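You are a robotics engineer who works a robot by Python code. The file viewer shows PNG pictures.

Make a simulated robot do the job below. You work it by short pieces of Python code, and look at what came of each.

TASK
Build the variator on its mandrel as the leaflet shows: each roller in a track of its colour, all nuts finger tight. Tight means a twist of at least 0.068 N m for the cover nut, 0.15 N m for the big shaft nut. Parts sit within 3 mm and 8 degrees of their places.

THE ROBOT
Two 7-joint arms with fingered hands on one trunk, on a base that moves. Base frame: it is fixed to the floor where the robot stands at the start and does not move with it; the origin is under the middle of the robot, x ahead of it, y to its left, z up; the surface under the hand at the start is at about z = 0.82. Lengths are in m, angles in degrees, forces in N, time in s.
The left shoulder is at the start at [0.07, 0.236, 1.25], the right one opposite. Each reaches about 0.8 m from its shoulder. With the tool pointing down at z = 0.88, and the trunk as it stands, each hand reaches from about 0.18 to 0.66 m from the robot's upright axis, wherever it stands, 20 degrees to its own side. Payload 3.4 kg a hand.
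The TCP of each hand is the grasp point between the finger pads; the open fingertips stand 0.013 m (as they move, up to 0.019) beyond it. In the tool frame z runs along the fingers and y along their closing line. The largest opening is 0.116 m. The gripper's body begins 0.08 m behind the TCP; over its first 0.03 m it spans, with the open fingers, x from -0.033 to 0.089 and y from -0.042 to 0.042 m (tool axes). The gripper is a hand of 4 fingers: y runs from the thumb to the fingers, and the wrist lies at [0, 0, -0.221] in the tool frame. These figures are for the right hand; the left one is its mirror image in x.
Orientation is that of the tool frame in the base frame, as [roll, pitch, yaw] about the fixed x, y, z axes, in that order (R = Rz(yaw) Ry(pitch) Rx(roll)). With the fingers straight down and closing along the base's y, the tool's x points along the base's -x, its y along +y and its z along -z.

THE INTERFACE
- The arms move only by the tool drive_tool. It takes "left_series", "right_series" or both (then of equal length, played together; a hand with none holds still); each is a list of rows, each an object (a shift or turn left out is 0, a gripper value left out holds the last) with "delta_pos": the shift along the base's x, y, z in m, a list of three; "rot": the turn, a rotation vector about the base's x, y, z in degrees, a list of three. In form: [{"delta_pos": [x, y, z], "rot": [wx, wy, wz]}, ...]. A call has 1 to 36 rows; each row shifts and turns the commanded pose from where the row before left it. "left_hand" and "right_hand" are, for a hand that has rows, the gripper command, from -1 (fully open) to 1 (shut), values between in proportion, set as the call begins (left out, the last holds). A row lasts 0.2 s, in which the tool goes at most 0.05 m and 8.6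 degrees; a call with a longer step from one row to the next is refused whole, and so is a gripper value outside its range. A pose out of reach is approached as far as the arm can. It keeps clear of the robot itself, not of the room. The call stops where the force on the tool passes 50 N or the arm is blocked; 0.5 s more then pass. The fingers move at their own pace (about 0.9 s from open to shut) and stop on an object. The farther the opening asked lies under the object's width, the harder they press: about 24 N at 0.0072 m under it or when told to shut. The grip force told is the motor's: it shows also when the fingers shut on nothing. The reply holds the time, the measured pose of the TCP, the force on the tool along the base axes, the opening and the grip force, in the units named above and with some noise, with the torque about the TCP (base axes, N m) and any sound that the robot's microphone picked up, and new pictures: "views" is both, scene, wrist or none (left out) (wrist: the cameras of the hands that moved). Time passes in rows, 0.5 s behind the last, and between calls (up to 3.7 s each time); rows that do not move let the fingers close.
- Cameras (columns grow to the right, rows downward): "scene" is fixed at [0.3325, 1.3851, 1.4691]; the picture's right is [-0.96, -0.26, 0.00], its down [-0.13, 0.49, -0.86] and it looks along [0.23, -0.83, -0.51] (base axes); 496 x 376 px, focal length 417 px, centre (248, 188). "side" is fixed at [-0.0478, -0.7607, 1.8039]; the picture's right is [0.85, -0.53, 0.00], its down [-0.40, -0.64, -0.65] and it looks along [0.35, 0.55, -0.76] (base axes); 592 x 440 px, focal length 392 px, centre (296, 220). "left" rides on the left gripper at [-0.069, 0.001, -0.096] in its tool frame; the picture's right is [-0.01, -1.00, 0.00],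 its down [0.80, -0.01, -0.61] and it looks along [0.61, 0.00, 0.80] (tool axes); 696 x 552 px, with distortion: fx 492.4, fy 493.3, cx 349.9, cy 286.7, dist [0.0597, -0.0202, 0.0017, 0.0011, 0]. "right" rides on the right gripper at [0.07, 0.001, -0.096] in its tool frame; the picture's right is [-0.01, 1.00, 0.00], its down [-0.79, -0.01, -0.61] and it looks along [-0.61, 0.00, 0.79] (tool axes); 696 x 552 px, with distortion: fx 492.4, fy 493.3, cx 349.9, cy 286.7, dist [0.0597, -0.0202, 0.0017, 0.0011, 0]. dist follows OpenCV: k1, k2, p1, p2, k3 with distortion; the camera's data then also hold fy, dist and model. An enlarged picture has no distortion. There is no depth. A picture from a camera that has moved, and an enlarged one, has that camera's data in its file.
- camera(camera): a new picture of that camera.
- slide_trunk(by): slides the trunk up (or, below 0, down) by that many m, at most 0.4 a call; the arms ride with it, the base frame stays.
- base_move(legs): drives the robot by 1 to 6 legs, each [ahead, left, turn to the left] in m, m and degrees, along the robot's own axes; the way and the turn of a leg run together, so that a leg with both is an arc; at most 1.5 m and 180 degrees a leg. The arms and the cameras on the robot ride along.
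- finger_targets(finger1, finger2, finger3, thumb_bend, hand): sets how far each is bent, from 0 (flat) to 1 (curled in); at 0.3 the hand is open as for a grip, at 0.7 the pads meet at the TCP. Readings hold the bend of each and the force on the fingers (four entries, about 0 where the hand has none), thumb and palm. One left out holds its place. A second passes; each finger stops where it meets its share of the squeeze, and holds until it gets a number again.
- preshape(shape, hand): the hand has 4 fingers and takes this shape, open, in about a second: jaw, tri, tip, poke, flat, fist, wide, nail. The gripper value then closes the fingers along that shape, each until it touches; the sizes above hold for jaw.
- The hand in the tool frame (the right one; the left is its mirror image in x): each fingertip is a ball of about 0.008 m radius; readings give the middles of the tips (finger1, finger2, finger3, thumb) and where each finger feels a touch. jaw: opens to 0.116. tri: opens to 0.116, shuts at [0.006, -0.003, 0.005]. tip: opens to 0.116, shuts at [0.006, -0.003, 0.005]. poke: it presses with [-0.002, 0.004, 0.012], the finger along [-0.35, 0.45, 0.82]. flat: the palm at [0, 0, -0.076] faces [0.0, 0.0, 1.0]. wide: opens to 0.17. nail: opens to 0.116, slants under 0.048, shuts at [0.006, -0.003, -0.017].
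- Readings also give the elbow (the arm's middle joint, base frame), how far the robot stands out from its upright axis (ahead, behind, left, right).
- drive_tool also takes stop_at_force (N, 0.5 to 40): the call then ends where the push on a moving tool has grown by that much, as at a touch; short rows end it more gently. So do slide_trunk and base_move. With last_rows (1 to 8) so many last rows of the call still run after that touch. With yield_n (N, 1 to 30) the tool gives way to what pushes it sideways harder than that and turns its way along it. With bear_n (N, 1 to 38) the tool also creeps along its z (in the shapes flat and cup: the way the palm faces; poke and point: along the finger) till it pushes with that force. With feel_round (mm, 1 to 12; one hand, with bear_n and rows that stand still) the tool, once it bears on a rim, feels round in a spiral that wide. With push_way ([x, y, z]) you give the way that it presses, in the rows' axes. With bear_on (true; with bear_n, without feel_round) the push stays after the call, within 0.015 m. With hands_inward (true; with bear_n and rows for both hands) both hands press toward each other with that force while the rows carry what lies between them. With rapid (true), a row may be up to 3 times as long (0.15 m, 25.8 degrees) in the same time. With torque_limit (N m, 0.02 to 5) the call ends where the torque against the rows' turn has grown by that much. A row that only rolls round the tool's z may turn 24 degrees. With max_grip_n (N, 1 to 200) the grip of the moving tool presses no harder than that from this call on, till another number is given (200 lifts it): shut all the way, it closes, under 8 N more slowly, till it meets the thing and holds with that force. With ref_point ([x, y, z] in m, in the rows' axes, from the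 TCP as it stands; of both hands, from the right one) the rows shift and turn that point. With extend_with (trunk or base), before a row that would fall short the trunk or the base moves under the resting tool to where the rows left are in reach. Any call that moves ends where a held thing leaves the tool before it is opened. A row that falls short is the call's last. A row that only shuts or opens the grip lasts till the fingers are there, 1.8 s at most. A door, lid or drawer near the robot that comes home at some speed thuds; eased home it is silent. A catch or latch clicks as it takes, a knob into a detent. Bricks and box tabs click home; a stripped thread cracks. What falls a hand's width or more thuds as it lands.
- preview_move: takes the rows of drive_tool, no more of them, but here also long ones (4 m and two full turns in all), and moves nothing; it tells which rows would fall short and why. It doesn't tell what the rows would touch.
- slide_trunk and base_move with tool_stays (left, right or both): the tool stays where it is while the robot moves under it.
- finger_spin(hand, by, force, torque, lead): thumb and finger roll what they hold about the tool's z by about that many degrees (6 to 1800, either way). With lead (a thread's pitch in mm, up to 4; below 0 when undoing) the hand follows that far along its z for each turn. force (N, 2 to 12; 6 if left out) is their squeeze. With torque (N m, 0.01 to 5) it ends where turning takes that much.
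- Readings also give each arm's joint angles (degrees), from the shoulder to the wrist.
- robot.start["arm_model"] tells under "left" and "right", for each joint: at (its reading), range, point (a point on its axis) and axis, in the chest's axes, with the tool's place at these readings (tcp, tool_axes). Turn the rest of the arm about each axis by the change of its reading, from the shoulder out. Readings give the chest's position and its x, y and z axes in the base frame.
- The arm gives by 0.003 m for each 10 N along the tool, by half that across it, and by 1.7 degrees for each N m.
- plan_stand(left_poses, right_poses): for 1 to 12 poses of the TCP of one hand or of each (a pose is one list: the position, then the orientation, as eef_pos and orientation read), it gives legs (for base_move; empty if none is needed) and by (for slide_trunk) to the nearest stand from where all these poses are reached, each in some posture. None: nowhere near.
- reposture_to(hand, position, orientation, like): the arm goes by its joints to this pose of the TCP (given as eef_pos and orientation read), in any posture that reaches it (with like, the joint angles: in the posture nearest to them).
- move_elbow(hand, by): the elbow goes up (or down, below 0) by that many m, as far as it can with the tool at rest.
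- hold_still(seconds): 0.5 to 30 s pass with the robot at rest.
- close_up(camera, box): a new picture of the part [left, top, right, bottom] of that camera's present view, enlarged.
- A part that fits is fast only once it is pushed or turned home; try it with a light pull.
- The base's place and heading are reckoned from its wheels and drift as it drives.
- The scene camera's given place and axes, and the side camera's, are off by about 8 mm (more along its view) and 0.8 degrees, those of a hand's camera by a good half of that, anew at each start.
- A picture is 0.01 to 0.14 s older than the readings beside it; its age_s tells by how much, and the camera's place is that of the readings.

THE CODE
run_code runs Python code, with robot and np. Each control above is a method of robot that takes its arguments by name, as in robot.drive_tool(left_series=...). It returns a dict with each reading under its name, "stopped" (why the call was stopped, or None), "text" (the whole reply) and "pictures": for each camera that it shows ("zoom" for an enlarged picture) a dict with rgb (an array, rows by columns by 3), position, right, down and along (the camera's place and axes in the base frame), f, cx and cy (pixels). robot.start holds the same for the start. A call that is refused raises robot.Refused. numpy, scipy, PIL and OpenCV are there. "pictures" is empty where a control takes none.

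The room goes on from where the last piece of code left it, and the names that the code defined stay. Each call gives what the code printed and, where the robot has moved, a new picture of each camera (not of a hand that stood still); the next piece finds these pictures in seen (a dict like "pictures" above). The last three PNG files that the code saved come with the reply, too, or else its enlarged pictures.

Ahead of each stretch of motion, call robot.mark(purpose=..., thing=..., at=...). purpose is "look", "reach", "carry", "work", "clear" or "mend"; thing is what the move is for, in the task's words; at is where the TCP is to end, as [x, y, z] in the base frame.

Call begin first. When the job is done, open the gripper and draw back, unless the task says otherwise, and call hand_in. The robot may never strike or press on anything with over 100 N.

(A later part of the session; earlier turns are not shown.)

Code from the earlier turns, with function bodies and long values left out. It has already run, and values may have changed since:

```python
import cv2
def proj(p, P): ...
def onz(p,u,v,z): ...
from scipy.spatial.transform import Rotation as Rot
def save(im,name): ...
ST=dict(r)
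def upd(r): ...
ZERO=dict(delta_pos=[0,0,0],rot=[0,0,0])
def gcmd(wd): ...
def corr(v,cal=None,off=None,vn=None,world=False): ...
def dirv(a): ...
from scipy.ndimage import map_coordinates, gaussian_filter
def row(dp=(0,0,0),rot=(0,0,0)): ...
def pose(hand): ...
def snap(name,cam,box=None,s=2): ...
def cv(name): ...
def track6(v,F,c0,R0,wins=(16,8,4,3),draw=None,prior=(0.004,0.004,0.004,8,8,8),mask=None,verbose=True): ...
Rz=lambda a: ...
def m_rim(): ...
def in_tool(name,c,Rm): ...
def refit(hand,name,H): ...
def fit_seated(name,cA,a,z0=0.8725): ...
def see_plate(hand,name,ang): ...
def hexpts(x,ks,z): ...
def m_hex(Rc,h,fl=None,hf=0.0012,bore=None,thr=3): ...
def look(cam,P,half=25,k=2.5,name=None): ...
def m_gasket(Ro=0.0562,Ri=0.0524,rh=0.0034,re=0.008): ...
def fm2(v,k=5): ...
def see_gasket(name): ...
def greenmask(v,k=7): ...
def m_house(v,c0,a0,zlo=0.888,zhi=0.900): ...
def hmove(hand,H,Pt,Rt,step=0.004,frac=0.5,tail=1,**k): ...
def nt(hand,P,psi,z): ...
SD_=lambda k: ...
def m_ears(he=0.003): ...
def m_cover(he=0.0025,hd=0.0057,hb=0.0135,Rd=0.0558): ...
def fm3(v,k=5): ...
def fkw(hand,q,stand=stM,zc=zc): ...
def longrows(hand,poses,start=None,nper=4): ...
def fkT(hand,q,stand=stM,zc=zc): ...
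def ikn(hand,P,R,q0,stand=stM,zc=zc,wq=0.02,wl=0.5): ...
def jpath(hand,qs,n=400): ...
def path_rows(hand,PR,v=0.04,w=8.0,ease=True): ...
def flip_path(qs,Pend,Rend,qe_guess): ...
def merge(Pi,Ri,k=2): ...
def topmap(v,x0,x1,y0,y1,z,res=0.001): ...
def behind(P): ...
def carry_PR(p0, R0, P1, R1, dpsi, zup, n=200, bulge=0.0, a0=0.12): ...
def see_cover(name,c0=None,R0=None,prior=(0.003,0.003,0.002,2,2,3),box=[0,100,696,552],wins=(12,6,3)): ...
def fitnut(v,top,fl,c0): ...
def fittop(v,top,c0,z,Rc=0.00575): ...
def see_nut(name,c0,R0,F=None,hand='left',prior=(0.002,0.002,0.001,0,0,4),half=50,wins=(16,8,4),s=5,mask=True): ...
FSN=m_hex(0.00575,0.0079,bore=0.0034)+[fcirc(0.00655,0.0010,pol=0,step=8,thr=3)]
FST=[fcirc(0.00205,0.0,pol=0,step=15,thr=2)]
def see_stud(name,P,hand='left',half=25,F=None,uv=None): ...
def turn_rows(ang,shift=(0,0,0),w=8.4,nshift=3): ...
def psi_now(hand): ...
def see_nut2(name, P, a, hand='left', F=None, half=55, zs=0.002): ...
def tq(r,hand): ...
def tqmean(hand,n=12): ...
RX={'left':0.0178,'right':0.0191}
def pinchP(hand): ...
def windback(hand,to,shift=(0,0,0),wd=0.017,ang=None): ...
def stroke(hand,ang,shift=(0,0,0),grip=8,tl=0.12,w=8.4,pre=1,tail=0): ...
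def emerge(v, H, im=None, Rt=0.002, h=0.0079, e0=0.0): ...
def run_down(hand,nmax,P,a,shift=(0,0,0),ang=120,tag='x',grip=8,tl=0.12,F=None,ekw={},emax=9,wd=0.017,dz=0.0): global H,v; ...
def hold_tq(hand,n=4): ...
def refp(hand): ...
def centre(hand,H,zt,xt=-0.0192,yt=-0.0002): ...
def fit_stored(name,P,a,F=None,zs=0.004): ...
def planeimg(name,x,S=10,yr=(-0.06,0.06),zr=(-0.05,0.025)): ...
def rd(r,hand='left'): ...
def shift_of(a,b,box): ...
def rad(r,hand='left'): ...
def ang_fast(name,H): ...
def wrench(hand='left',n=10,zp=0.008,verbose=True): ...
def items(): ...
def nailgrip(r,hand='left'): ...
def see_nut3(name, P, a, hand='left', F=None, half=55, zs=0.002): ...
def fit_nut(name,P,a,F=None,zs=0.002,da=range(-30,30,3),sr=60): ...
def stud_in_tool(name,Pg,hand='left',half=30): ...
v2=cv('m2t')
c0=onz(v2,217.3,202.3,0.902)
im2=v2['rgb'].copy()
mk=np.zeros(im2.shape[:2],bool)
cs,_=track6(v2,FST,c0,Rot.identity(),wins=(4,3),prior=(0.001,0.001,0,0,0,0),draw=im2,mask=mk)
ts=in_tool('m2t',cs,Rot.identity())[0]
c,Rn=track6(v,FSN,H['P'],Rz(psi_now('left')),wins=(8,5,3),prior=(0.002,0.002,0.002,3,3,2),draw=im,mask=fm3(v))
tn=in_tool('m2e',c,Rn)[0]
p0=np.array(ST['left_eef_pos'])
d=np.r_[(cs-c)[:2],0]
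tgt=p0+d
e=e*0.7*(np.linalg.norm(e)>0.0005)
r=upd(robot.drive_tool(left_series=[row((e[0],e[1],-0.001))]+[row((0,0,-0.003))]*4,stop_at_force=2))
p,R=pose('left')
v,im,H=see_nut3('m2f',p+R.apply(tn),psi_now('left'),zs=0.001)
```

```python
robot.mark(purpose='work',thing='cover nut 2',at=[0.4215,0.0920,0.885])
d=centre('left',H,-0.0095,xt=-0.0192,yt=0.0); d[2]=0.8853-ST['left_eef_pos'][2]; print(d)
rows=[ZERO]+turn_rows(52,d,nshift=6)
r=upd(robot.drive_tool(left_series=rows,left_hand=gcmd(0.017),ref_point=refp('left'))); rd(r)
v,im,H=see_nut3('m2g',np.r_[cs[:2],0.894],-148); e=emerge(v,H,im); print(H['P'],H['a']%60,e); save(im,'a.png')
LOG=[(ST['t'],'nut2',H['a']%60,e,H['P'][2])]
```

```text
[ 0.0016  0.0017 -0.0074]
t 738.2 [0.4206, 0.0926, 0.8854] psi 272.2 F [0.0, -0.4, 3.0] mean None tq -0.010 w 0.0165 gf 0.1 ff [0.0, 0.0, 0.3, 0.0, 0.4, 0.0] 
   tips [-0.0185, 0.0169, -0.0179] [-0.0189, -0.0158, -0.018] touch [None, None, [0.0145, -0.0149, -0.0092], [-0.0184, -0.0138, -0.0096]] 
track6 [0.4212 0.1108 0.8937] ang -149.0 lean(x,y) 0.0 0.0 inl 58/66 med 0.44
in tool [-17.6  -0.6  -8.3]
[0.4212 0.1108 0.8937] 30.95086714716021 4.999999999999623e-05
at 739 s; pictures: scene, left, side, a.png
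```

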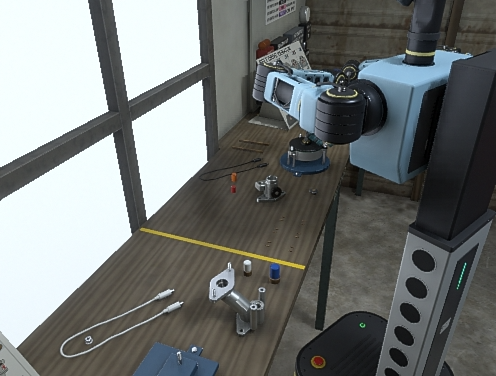

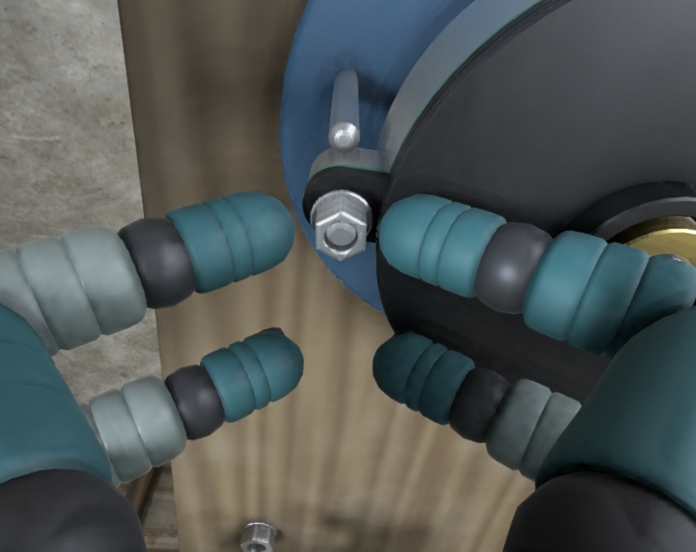

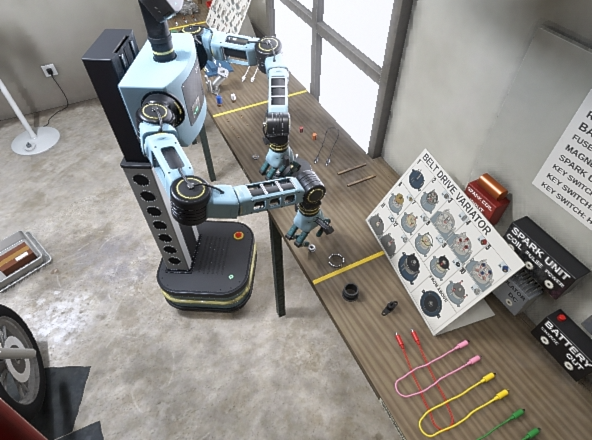

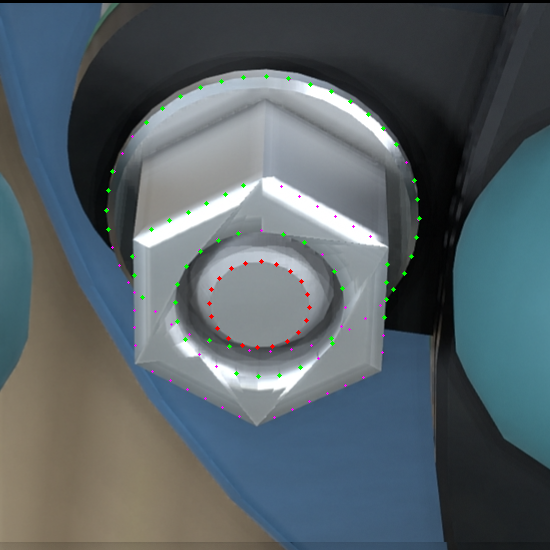

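```python
d=centre('left',H,-0.0078,xt=-0.0192,yt=0.0); print(d)
rows=[row(d),ZERO]+turn_rows(-200)
print(robot.preview_move(left_series=[row(rot=(0,0,-50))]*4)['text'][:200])
r=upd(robot.drive_tool(left_series=rows,left_hand=1,max_grip_n=8,ref_point=refp('left'),torque_limit=0.15)); rd(r); rad(r); print(r['left_fingertips'])
v,im,H=see_nut3('m2h',H['P'],H['a']-200); print(H['P'],H['a']%60); save(im,'a.png')
```

```text
[ 0.0007 -0.0016  0.0005]
every row is in reach
left fingertips at the last pose, as now bent (base frame): [[0.43, 0.07, 0.902], [0.442, 0.106, 0.902], [0.412, 0.116, 0.903], [0.4, 0.08, 0.903]]
t 746.3 [0.4245, 0.127, 0.8883] psi 71.6 F [-2.9, -0.8, 6.5] mean None tq -0.002 w 0.0 gf 6.8 ff [3.1, 0.1, 0.0, 0.0, 2.4, 0.0] 
   tips [-0.0184, 0.0057, -0.0204] [-0.0191, -0.0075, -0.0183] touch [[-0.0164, 0.0021, -0.0121], None, None, [-0.0163, -0.0051, -0.0111]] 
   force in tool [-1.7 -2.5 -6.5]
[[-0.0184, 0.0057, -0.0204], [0.0186, 0.0069, -0.0165], [0.0188, -0.0058, -0.0151], [-0.0191, -0.0075, -0.0183]]
track6 [0.4201 0.1106 0.8927] ang -19.2 lean(x,y) 0.0 0.0 inl 18/19 med 0.19
in tool [-17.    0.5  -3.6]
[0.4201 0.1106 0.8927] 40.819832040504664
at 747 s; pictures: scene, left, side, a.png
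```

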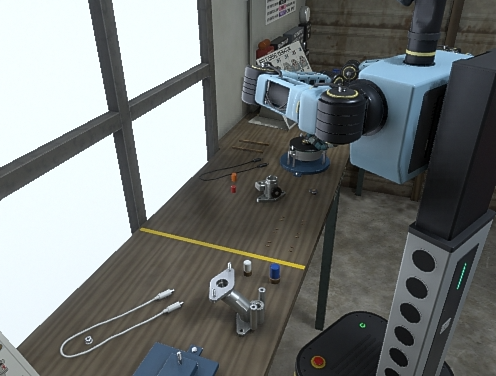

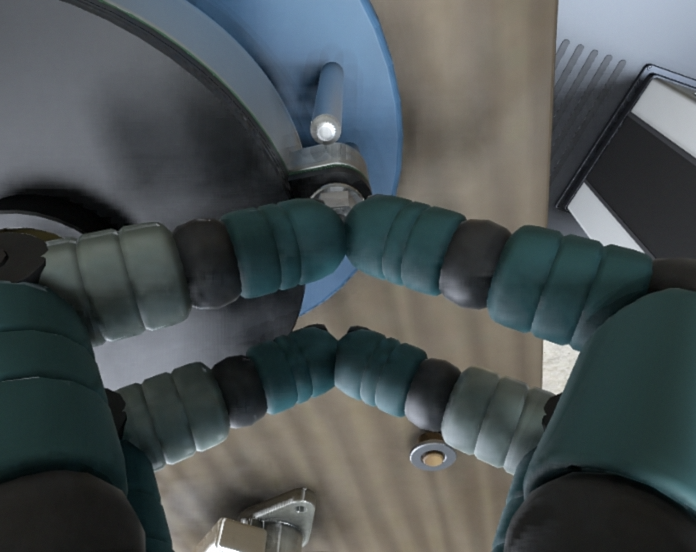

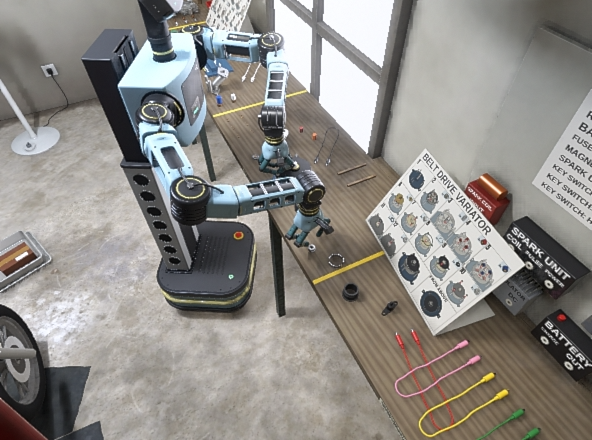

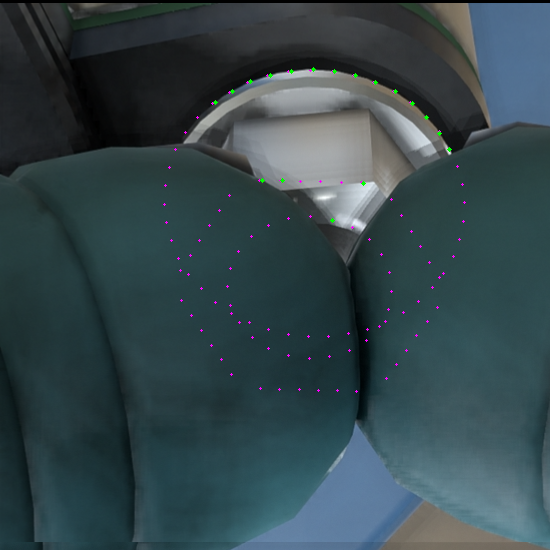

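```python
r=windback('left',None,ang=148); rd(r)
v,im,H=see_nut3('m2i',H['P'],H['a']); e=emerge(v,H,im); print(H['P'],H['a']%60,e); save(im,'a.png'); LOG.append((ST['t'],'nut2',H['a']%60,e,H['P'][2]))
```

```text
t 753.1 [0.4082, 0.0987, 0.8856] psi 219.9 F [-0.4, -0.3, 1.7] mean None tq -0.010 w 0.017 gf 0.0 ff [0.0, 0.0, 0.1, 0.0, 0.4, 0.1] 
   tips [-0.0195, 0.0173, -0.0172] [-0.0189, -0.0159, -0.0165] touch [None, None, None, [-0.0219, -0.0143, -0.0081]] 
track6 [0.4232 0.1108 0.8933] ang -37.2 lean(x,y) 0.0 0.0 inl 53/67 med 0.66
in tool [-19.2   0.4  -7.6]
[0.4232 0.1108 0.8933] 22.785064982446002 0.0005999999999999955
at 754 s; pictures: scene, left, side, a.png
```

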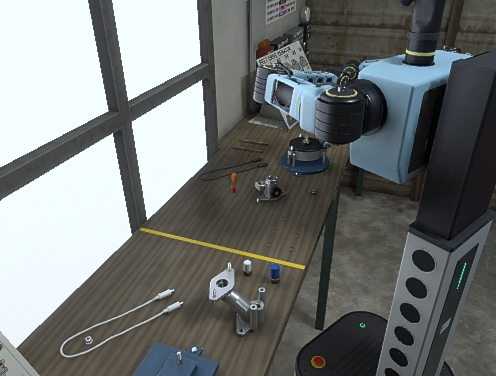

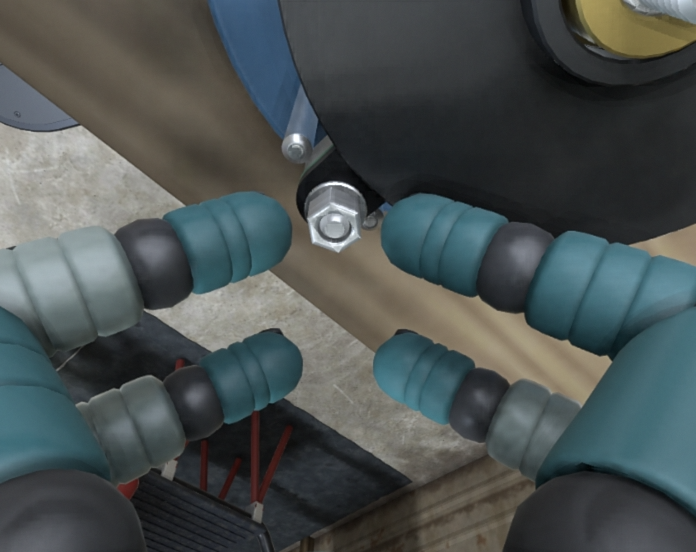

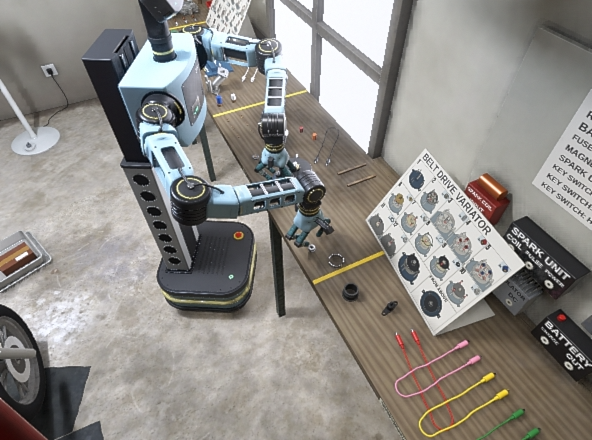

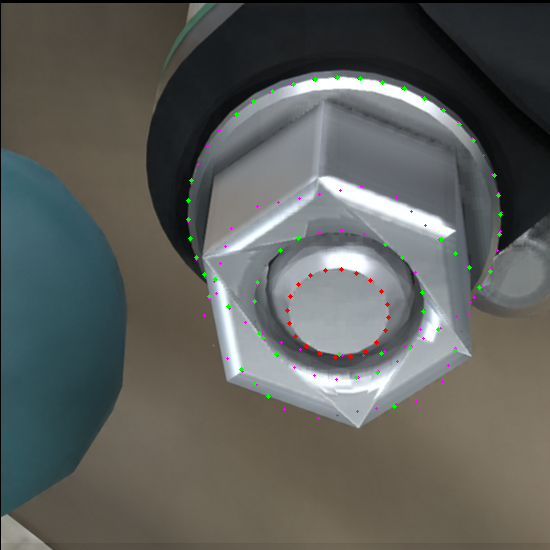

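```python
for f in FSN: print(len(f['P']),f['P'][0].round(5),f['P'][-1].round(5),f['pol'],f['thr'])
def hex_angle(v,P,Rc=0.00575,h=0.0079,hf=0.0012,im=None):
    g=gaussian_filter(v['rgb'].astype(np.float32),(1.0,1.0,0)); mk=fm3(v); out=[]
    gx=np.gradient(g,axis=1); gy=np.gradient(g,axis=0); cam=np.array(v['position'])
    def segs(a,c):
        C=np.array([[np.cos(np.radians(a+60*i))*Rc,np.sin(np.radians(a+60*i))*Rc,0] for i in range(7)])+c; L=[]
        for i in range(6):
            L.append((C[i]+[0,0,h],C[i+1]+[0,0,h])); n=(C[i]+C[i+1])/2-c
            if n@(cam-C[i])>0: L.append((C[i]+[0,0,hf],C[i+1]+[0,0,hf])); L.append((C[i]+[0,0,hf],C[i]+[0,0,h]))
        return L
    t=np.linspace(0.08,0.92,12)[:,None]
    for a in np.arange(0,60,0.5):
        L=segs(a,np.array(P)); A=np.vstack([p+(q-p)*t for p,q in L]); D=np.vstack([np.tile((q-p)/np.linalg.norm(q-p),(12,1)) for p,q in L])
        uv=proj(v,A); d=proj(v,A+1e-4*D)-uv; n=np.stack([d[:,1],-d[:,0]],1); n/=np.linalg.norm(n,axis=1)[:,None]; sc=[]
        for o in (-2,0,2):
            q=uv+n*o; U=np.clip(q[:,0].round().astype(int),0,g.shape[1]-1); W=np.clip(q[:,1].round().astype(int),0,g.shape[0]-1)
            along=np.linalg.norm(gx[W,U]*n[:,:1]+gy[W,U]*n[:,1:],axis=1); cross=np.linalg.norm(gx[W,U]*n[:,1:]-gy[W,U]*n[:,:1],axis=1)
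            sc.append(np.clip(along-2.5*cross,0,6)*(~mk[W,U]))
        out.append((np.max(sc,0).sum(),a))
    s=gaussian_filter(np.array([o[0] for o in out]),2,mode='wrap'); a=out[s.argmax()][1]
    if im is not None:
        for p,q in segs(a,np.array(P)):
            u=proj(v,np.array([p,q])); cv2.line(im,tuple(int(x) for x in u[0]),tuple(int(x) for x in u[1]),(255,255,0),1)
    return a,s.max()/np.median(s)
ims=[]
for k,P in (('m2i',H['P']),('m2h',[0.4201,0.1106,0.8927]),('m2g',[0.4212,0.1108,0.8937])):
    v=cv(k); im=v['rgb'].copy(); print(k,hex_angle(v,P,im=im)); ims.append(im)
save(np.hstack(ims),'a.png')
```

```text
6 [0.0053 0.0007 0.0079] [0.0033 0.0043 0.0079] 0 3
6 [0.0021 0.005  0.0079] [-0.0021  0.005   0.0079] 0 3
6 [-0.0033  0.0043  0.0079] [-0.0053  0.0007  0.0079] 0 3
6 [-0.0053 -0.0007  0.0079] [-0.0033 -0.0043  0.0079] 0 3
6 [-0.0021 -0.005   0.0079] [ 0.0021 -0.005   0.0079] 0 3
6 [ 0.0033 -0.0043  0.0079] [ 0.0053 -0.0007  0.0079] 0 3
24 [0.0034 0.     0.0079] [ 0.0033 -0.0009  0.0079] 0 3
45 [0.0066 0.     0.001 ] [ 0.0065 -0.0009  0.001 ] 0 3
m2i (np.float64(47.0), np.float64(2.9140970715892163))
m2h (np.float64(46.0), np.float64(2.850512209436784))
m2g (np.float64(30.5), np.float64(2.037333229023786))
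at 754 s; pictures: a.png
```

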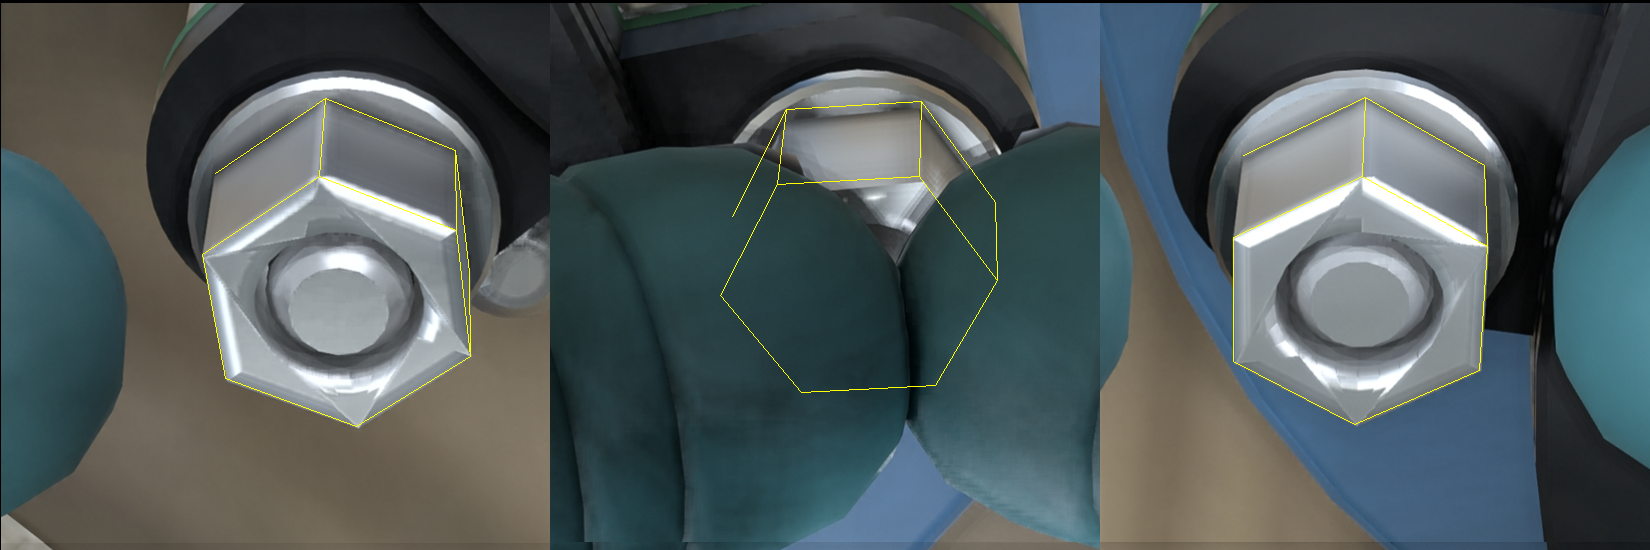

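```python
def see_n(name,H,hand='left',zs=0.0015,em=True):
    v,im,H2=see_nut3(name,H['P'],H['a'],hand=hand,zs=zs); a,q=hex_angle(v,H2['P']); im=v['rgb'].copy()
    c,Rn=track6(v,FSN,H2['P'],Rz(a),wins=(5,3),prior=(0.001,0.001,zs,0,0,0),mask=fm3(v),verbose=False); a,q=hex_angle(v,c,im=im)
    H2.update(P=c,a=a,Rm=Rz(a),t=in_tool(name,c,Rz(a))); H2['e']=emerge(v,H2,im) if em else None
    print('nut',c.round(4),'a %.1f (q %.1f)'%(a,q),'lead %.1f'%((a-psi_now(hand)+30)%60-30),'in tool',(H2['t'][0]*1000).round(1),'e',H2['e'] and round(H2['e']*1000,2)); return im,H2
H['a']=47
ims=[]
r=upd(robot.drive_tool(left_series=[row((0,0,0.0003)),ZERO],left_hand=1,max_grip_n=8)); rd(r); rad(r); print(r['left_fingertips'][1:3])
im,H1=see_n('m2j',H,em=False); ims.append(im)
for k in range(2):
    r=upd(robot.drive_tool(left_series=turn_rows(-60),ref_point=refp('left'),torque_limit=0.15)); rd(r); rad(r); print(r['left_fingertips'][1:3])
    im,H1=see_n('m2k%d'%k,H,em=False); ims.append(im)
save(np.hstack(ims),'a.png')
```

```text
t 759.6 [0.4058, 0.0991, 0.8875] psi 219.9 F [0.3, -4.3, 14.1] mean None tq 0.007 w 0.0008 gf 8.5 ff [0.1, 0.1, 0.0, 0.1, 0.1, 0.0] 
   tips [-0.0191, 0.007, -0.0203] [-0.0182, -0.0075, -0.0189] touch None 
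   force in tool [  2.5  -3.4 -14.1]
[[0.0186, 0.0057, -0.02], [0.02, -0.0047, -0.018]]
track6 [0.4208 0.1119 0.893 ] ang 38.6 lean(x,y) 0.0 0.0 inl 22/26 med 0.45
in tool [-18.7   1.5  -4.9]
nut [0.4207 0.1118 0.8927] a 41.5 (q 3.1) lead 1.6 in tool [-18.5   1.6  -4.6] e None
t 760.5 [0.4078, 0.0981, 0.8897] psi 219.8 F [-0.4, -1.1, 2.1] mean None tq 0.051 w 0.0004 gf 5.9 ff [0.3, 0.0, 0.1, 0.0, 0.0, 0.1] 
   tips [-0.0192, 0.0076, -0.019] [-0.019, -0.0082, -0.0181] touch [[-0.0174, 0.0047, -0.0095], None, None, None] stopped in row 1 (left hand): the held thing left the tool; the commanded pose is now the measured one
   force in tool [ 1.  -0.6 -2.1]
[[0.0195, 0.0077, -0.0183], [0.0183, -0.008, -0.018]]
track6 [0.4213 0.1114 0.893 ] ang 39.2 lean(x,y) 0.0 0.0 inl 24/27 med 0.29
in tool [-18.2   1.7  -3.3]
nut [0.4212 0.1113 0.8928] a 40.5 (q 3.1) lead 0.7 in tool [-18.1   1.7  -3.1] e None
t 762.7 [0.4039, 0.1145, 0.8887] psi 159.7 F [-1.9, -6.5, 0.9] mean None tq 0.038 w 0.0 gf 8.0 ff [0.1, 0.0, 0.1, 0.1, 7.6, 0.1] 
   tips [-0.0183, 0.004, -0.0207] [-0.0191, -0.0067, -0.0177] touch [None, None, None, [-0.0172, -0.0031, -0.0122]] 
   force in tool [-0.5 -6.7 -0.9]
[[0.0194, 0.0054, -0.0191], [0.0187, -0.0038, -0.0193]]
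track6 [0.4249 0.1088 0.8926] ang 45.4 lean(x,y) 0.0 0.0 inl 12/18 med 1.02
in tool [-20.6   1.3  -3.8]
nut [0.4246 0.109  0.8916] a 26.5 (q 1.9) lead -13.2 in tool [-20.1   1.4  -2.8] e None
at 763 s; pictures: scene, left, side, a.png
```

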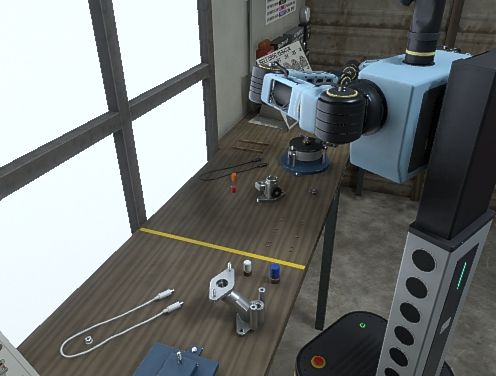

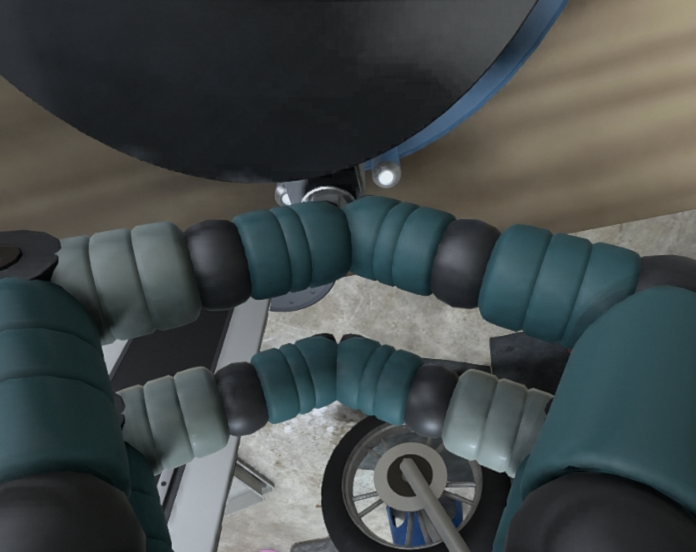

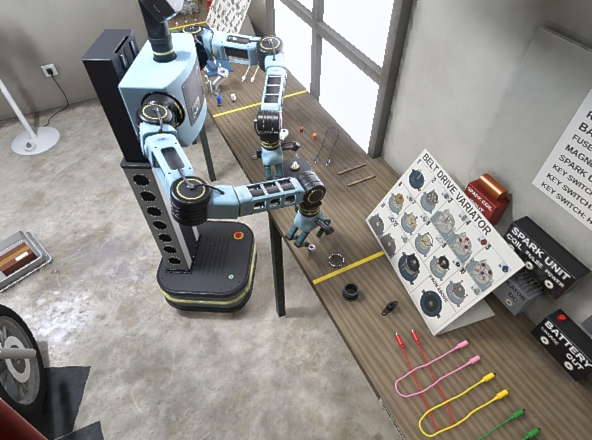

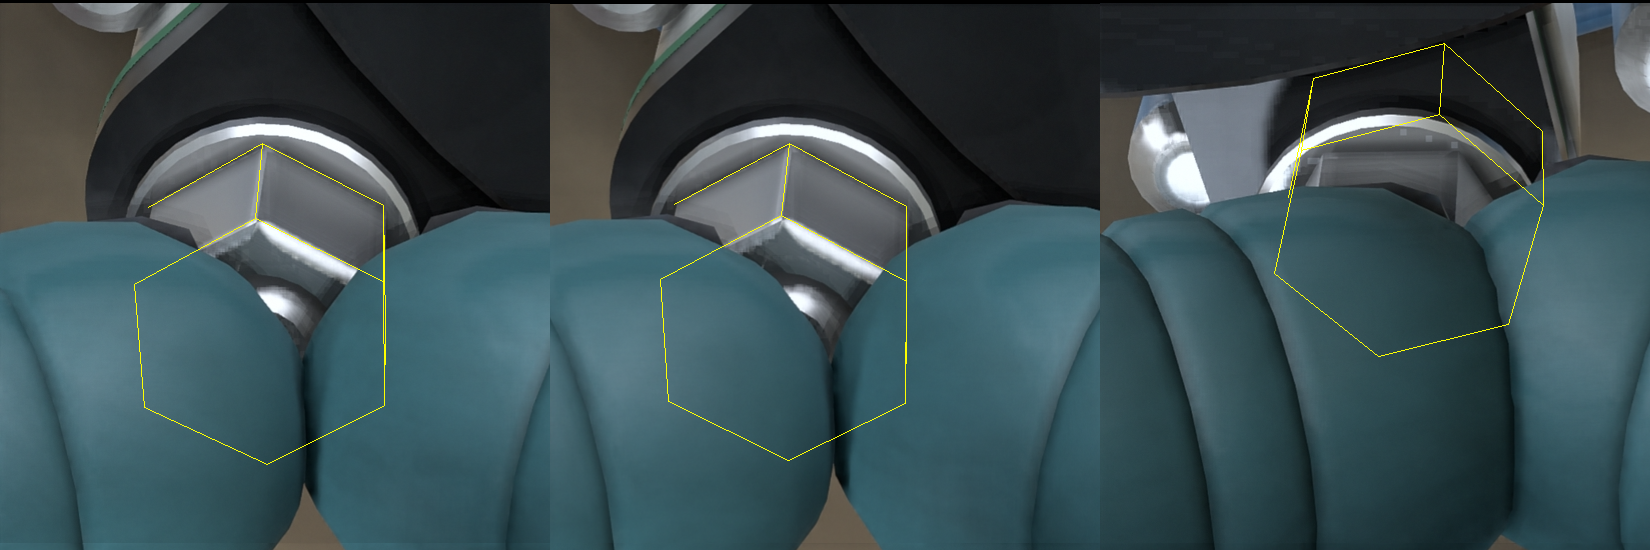

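```python
print(psi_now('left')%360)
r=windback('left',None,ang=90,shift=(0,0,-0.0008)); rd(r)
H['P']=np.array([0.4222,0.1108,0.893])
im,H=see_n('m2l',H); save(im,'a.png'); LOG.append((ST['t'],'nut2',H['a'],H['e'],H['P'][2]))
```

```text
159.7
t 766.8 [0.4161, 0.0928, 0.8888] psi 249.7 F [0.0, -0.9, -0.5] mean None tq -0.014 w 0.017 gf 0.1 ff [0.1, 0.1, 0.1, 0.0, 0.0, 0.1] 
   tips [-0.0184, 0.018, -0.0173] [-0.0189, -0.0175, -0.0175] touch None 
track6 [0.4229 0.1102 0.894 ] ang 71.9 lean(x,y) 0.0 0.0 inl 66/75 med 0.46
in tool [-18.3   0.3  -5.2]
nut [0.4229 0.1102 0.894 ] a 13.0 (q 2.7) lead 3.3 in tool [-18.3   0.3  -5.2] e 0.5
at 767 s; pictures: scene, left, side, a.png
```

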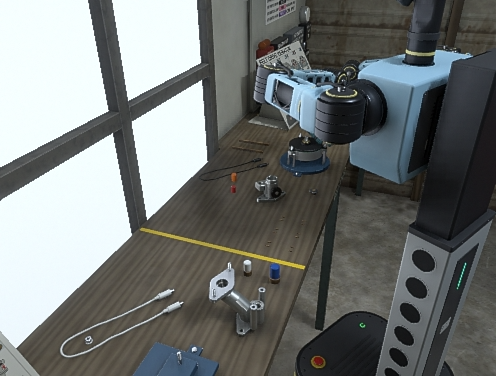

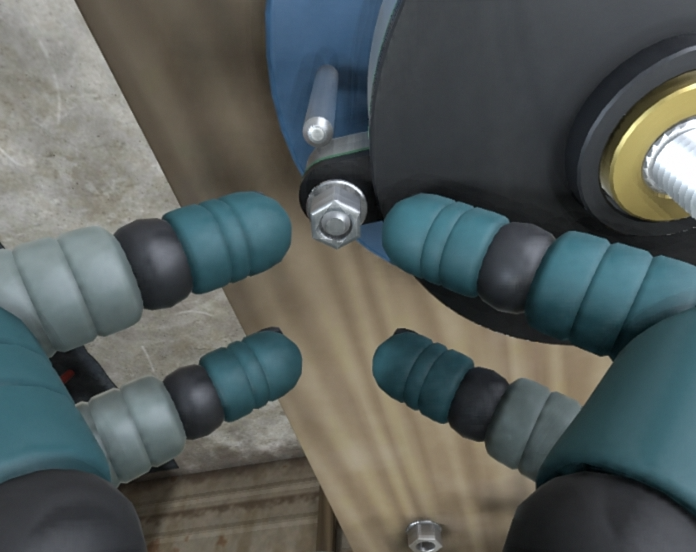

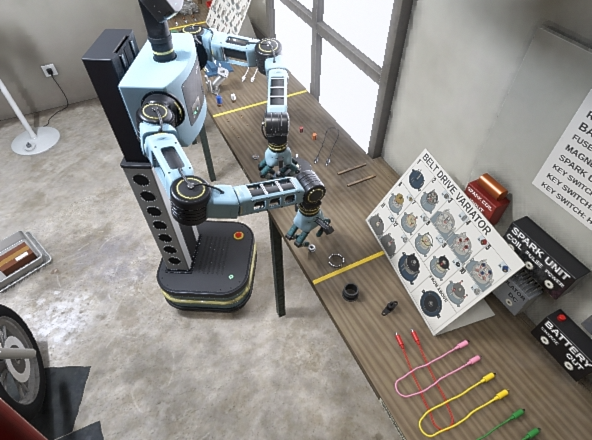

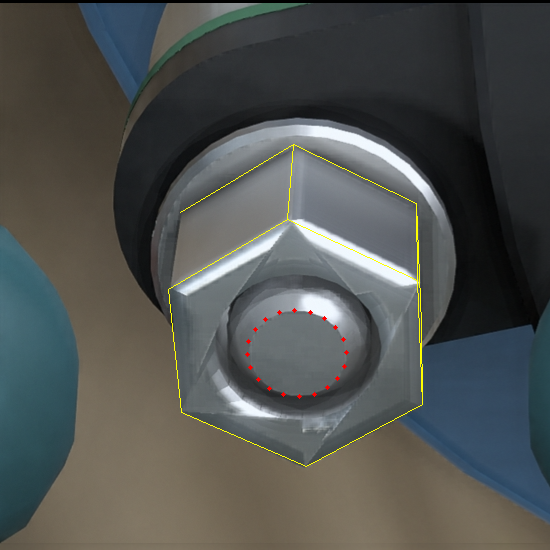

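```python
d=centre('left',H,-0.0052,xt=-0.019,yt=0.0003); print(d)
r=upd(robot.drive_tool(left_series=[row(d),ZERO,ZERO],left_hand=1,max_grip_n=5)); rd(r); rad(r); print(r['left_fingertips'][1:3])
im,H1=see_n('m2m',H,em=False); ims=[im]
if nailgrip(r):
    r=upd(robot.drive_tool(left_series=turn_rows(-180,shift=(0,0,-0.0005),nshift=20),ref_point=refp('left'),torque_limit=0.15)); rd(r); rad(r); print(r['left_fingertips'][1:3])
    im,H1=see_n('m2n',H,em=False); ims.append(im)
save(np.hstack(ims),'a.png')
```

```text
[-0.0002 -0.0006 -0.    ]
t 768.2 [0.4151, 0.0927, 0.8893] psi 249.6 F [0.7, 0.7, 2.2] mean [0.26, 0.16, 1.87] tq -0.002 w 0.0006 gf 4.5 ff [4.9, 0.0, 0.1, 0.0, 5.3, 0.1] 
   tips [-0.0186, 0.0089, -0.0181] [-0.0185, -0.0081, -0.0181] touch [[-0.0198, 0.0058, -0.01], None, None, [-0.0176, -0.0036, -0.0112]] 
   force in tool [-0.3 -0.2 -1.9]
[[0.0182, 0.0063, -0.0191], [0.0194, -0.0056, -0.0191]]
track6 [0.4216 0.1111 0.8932] ang 10.7 lean(x,y) 0.0 0.0 inl 25/32 med 0.42
in tool [-19.2   0.6  -3.9]
nut [0.4216 0.111  0.8931] a 12.0 (q 3.2) lead 2.4 in tool [-19.2   0.6  -3.9] e None
t 773.5 [0.4265, 0.1267, 0.8883] psi 70.3 F [-0.5, 2.5, 3.2] mean None tq -0.015 w 0.0005 gf 4.9 ff [5.3, 0.1, 0.1, 0.1, 6.7, 0.1] 
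   tips [-0.0186, 0.0089, -0.0181] [-0.0185, -0.0081, -0.0181] touch [[-0.0203, 0.0056, -0.01], None, None, [-0.0181, -0.0032, -0.0108]] 
   force in tool [ 2.2 -1.3 -3.2]
[[0.0182, 0.0063, -0.0191], [0.0194, -0.0056, -0.0191]]
track6 [0.4211 0.108  0.8938] ang 12.1 lean(x,y) 0.0 0.0 inl 16/18 med 0.40
in tool [-19.6   0.9  -5.6]
nut [0.4211 0.1081 0.8935] a 6.5 (q 2.8) lead -3.8 in tool [-19.5   0.9  -5.3] e None
at 773 s; pictures: scene, left, side, a.png
```

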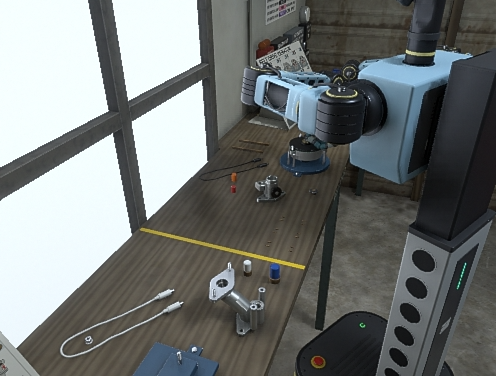

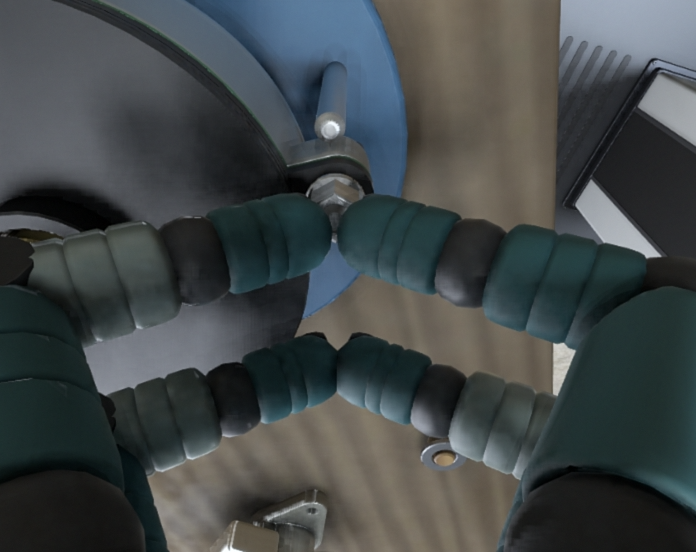

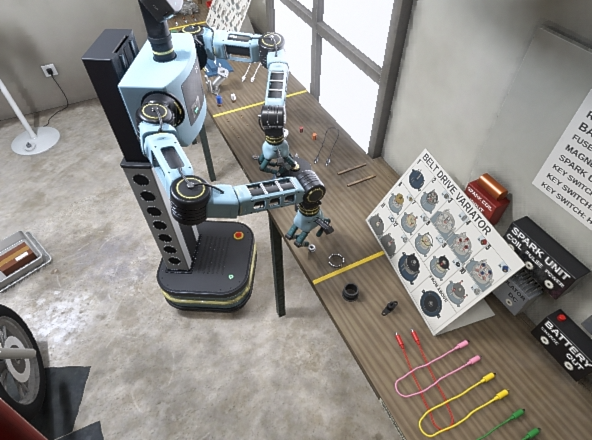

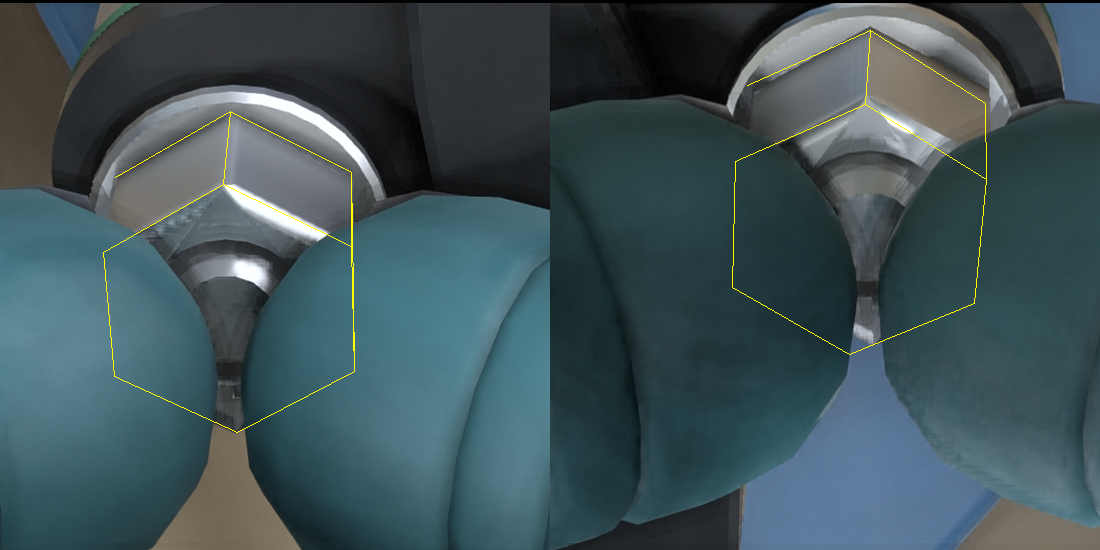

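```python
def cycle(tag,H,back=180,fwd=180,zt=-0.0050,grip=5,dz=-0.0005,hand='left',zmin=0.8853,xt=-0.019,yt=0.0003):
    r=windback(hand,None,ang=back,wd=0.016)
    im,H=see_n(tag,H,hand=hand); LOG.append((ST['t'],tag,H['a'],H['e'],H['P'][2]))
    d=centre(hand,H,zt,xt=xt,yt=yt); d[2]=max(d[2],zmin-ST[hand+'_eef_pos'][2]); d=d*(np.abs(d)>0.0003)*0.8
    lead=(H['a']-psi_now(hand)+30)%60-30
    r=upd(robot.drive_tool(**{hand+'_series':[row(d,(0,0,lead if 4<abs(lead)<8.5 else 0)),ZERO,ZERO],hand+'_hand':1},max_grip_n=grip,ref_point=refp(hand))); rd(r,hand); rad(r,hand)
    if not nailgrip(r,hand): print('NO GRIP'); return False,im,H
    r=upd(robot.drive_tool(**{hand+'_series':turn_rows(-fwd,shift=(0,0,dz),nshift=20)},ref_point=refp(hand),torque_limit=0.15)); rd(r,hand); rad(r,hand)
    return nailgrip(r,hand) and not r['stopped'],im,H
ims=[]
for k in range(3):
    ok,im,H=cycle('m3%d'%k,H); ims.append(im)
    if not ok: break
save(np.hstack(ims),'a.png')
```

```text
track6 [0.4222 0.1096 0.8934] ang 10.4 lean(x,y) 0.0 0.0 inl 70/76 med 0.40
in tool [-17.6   0.1  -5. ]
nut [0.4222 0.1096 0.8933] a 12.5 (q 2.7) lead 2.6 in tool [-17.6   0.1  -4.9] e 1.0
t 780.4 [0.4159, 0.0912, 0.8895] psi 249.7 F [-0.5, 0.0, 3.4] mean [-0.15, 0.36, 1.35] tq -0.009 w 0.0007 gf 4.8 ff [5.2, 0.0, 0.0, 0.1, 5.0, 0.1] 
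   tips [-0.0191, 0.0087, -0.0172] [-0.019, -0.0068, -0.0184] touch [[-0.02, 0.0062, -0.0114], None, None, [-0.0177, -0.0049, -0.0114]] 
   force in tool [-0.3  0.3 -1.3]
t 785.4 [0.4279, 0.1262, 0.889] psi 69.9 F [-1.3, 2.1, 2.0] mean None tq -0.013 w 0.0006 gf 5.5 ff [4.0, 0.0, 0.0, 0.1, 6.6, 0.1] 
   tips [-0.0191, 0.0087, -0.0172] [-0.0191, -0.0077, -0.0185] touch [[-0.0203, 0.005, -0.01], None, None, [-0.0174, -0.0051, -0.0101]] 
   force in tool [ 1.5 -1.9 -2. ]
track6 [0.4227 0.1093 0.8923] ang 10.7 lean(x,y) 0.0 0.0 inl 76/77 med 0.39
in tool [-19.2   0.4  -4.6]
nut [0.4227 0.1093 0.8923] a 12.5 (q 2.6) lead 2.6 in tool [-19.2   0.4  -4.6] e 1.5
t 792.4 [0.4149, 0.0913, 0.8883] psi 249.9 F [-0.6, -0.3, 1.6] mean [-0.34, 0.01, 2.47] tq 0.031 w 0.0017 gf 5.1 ff [4.6, 0.0, 0.0, 0.0, 4.1, 0.0] 
   tips [-0.0191, 0.0087, -0.0186] [-0.0192, -0.0079, -0.0191] touch [[-0.0201, 0.0049, -0.011], None, None, [-0.0182, -0.0046, -0.0116]] 
   force in tool [ 0.1  0.3 -2.5]
t 797.4 [0.4265, 0.1243, 0.8885] psi 69.9 F [-1.7, 2.3, 1.8] mean None tq 0.026 w 0.0016 gf 4.6 ff [3.3, 0.1, 0.1, 0.1, 6.2, 0.0] 
   tips [-0.0185, 0.0092, -0.0193] [-0.0192, -0.0073, -0.0182] touch [[-0.0191, 0.0051, -0.0097], None, None, [-0.0159, -0.0049, -0.0119]] 
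   force in tool [ 1.6 -2.4 -1.8]
track6 [0.4227 0.1091 0.8922] ang 11.2 lean(x,y) 0.0 0.0 inl 74/75 med 0.28
in tool [-19.    0.1  -4.7]
nut [0.4227 0.1091 0.8922] a 12.5 (q 2.6) lead 2.4 in tool [-19.    0.1  -4.6] e 2.05
t 804.6 [0.415, 0.0924, 0.8883] psi 250.2 F [0.4, -0.7, 2.8] mean [-0.01, -0.19, 2.67] tq 0.032 w 0.0011 gf 5.0 ff [4.9, 0.0, 0.1, 0.0, 4.9, 0.1] 
   tips [-0.0188, 0.0096, -0.0181] [-0.0192, -0.008, -0.017] touch [[-0.0196, 0.0042, -0.0099], None, None, [-0.018, -0.005, -0.0107]] 
   force in tool [ 0.2 -0.  -2.7]
t 809.5 [0.4264, 0.1257, 0.8882] psi 70.0 F [-2.0, 0.3, 4.2] mean None tq 0.028 w 0.0015 gf 4.9 ff [0.1, 0.0, 0.1, 0.0, 0.0, 0.0] 
   tips [-0.0183, 0.0074, -0.0196] [-0.0185, -0.0086, -0.0185] touch None 
   force in tool [-0.4 -2.  -4.2]
at 809 s; pictures: scene, side, a.png
```

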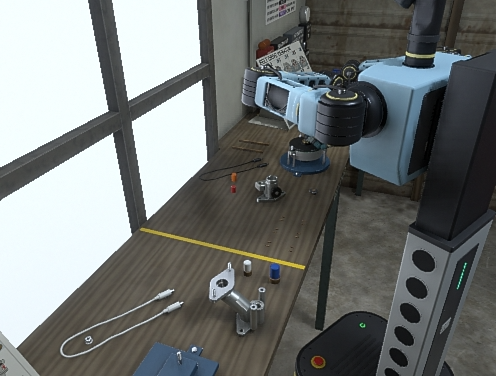

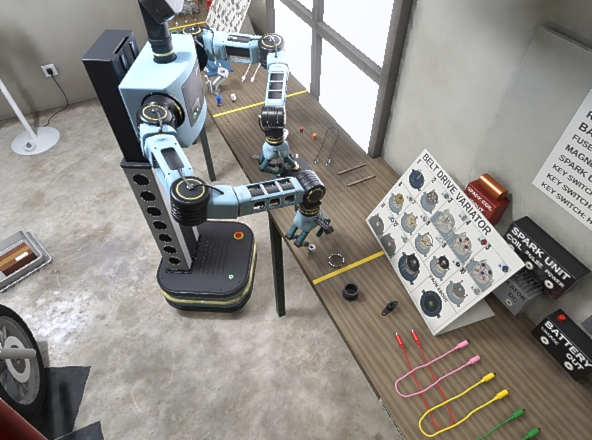

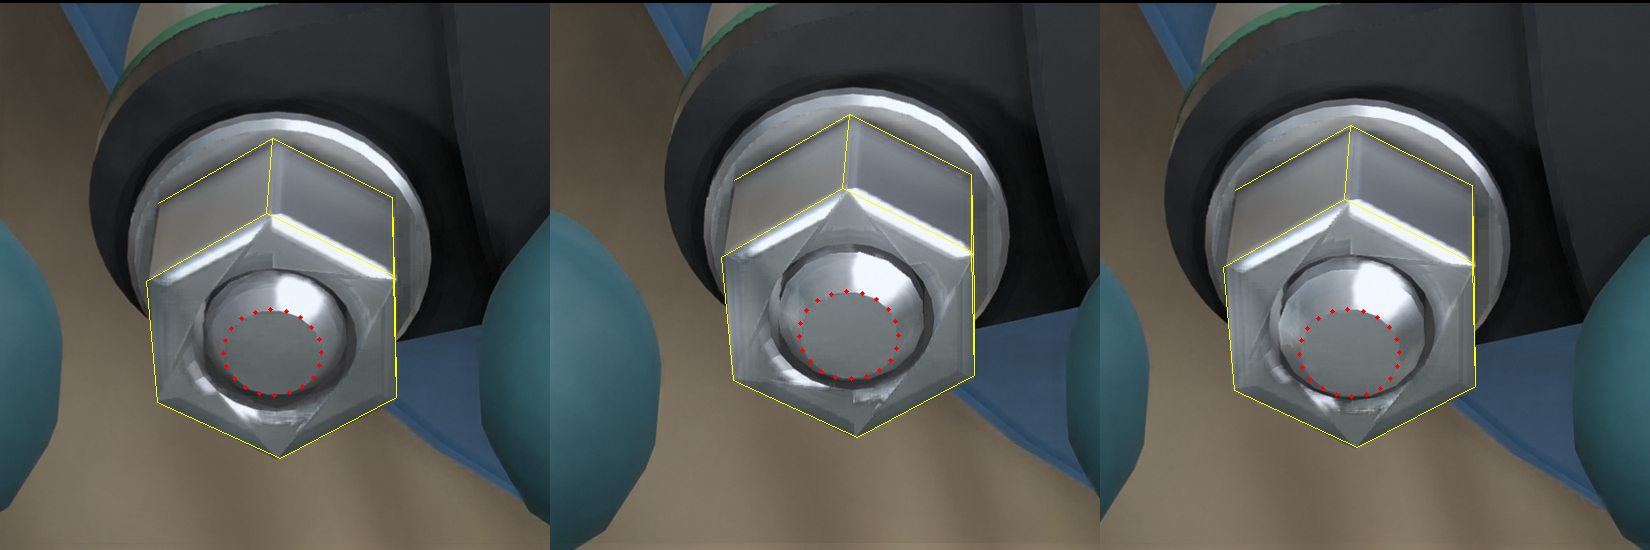

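```python
sh=np.r_[dirv(250)[:2],0]*0.0047 if len(dirv(250))>2 else np.r_[dirv(250),0]*0.0047
r=windback('left',None,ang=180,wd=0.016,shift=sh); rd(r)
RX['left']=0.0178+0.0047
im,H=see_n('m33',H); LOG.append((ST['t'],'m33',H['a'],H['e'],H['P'][2])); save(im,'a.png')
```

```text
t 815.7 [0.4142, 0.087, 0.8864] psi 250.1 F [0.4, -0.4, 0.9] mean None tq 0.010 w 0.0156 gf 0.0 ff [0.1, 0.0, 0.0, 0.0, 0.1, 0.0] 
   tips [-0.0187, 0.0155, -0.0178] [-0.0191, -0.0156, -0.0165] touch None 
track6 [0.4228 0.1105 0.8913] ang 25.6 lean(x,y) 0.0 0.0 inl 68/76 med 0.41
in tool [-24.5   0.3  -4.4]
nut [0.4228 0.1105 0.8912] a 25.5 (q 3.0) lead 15.4 in tool [-24.4   0.3  -4.3] e 2.4
at 816 s; pictures: scene, left, side, a.png
```

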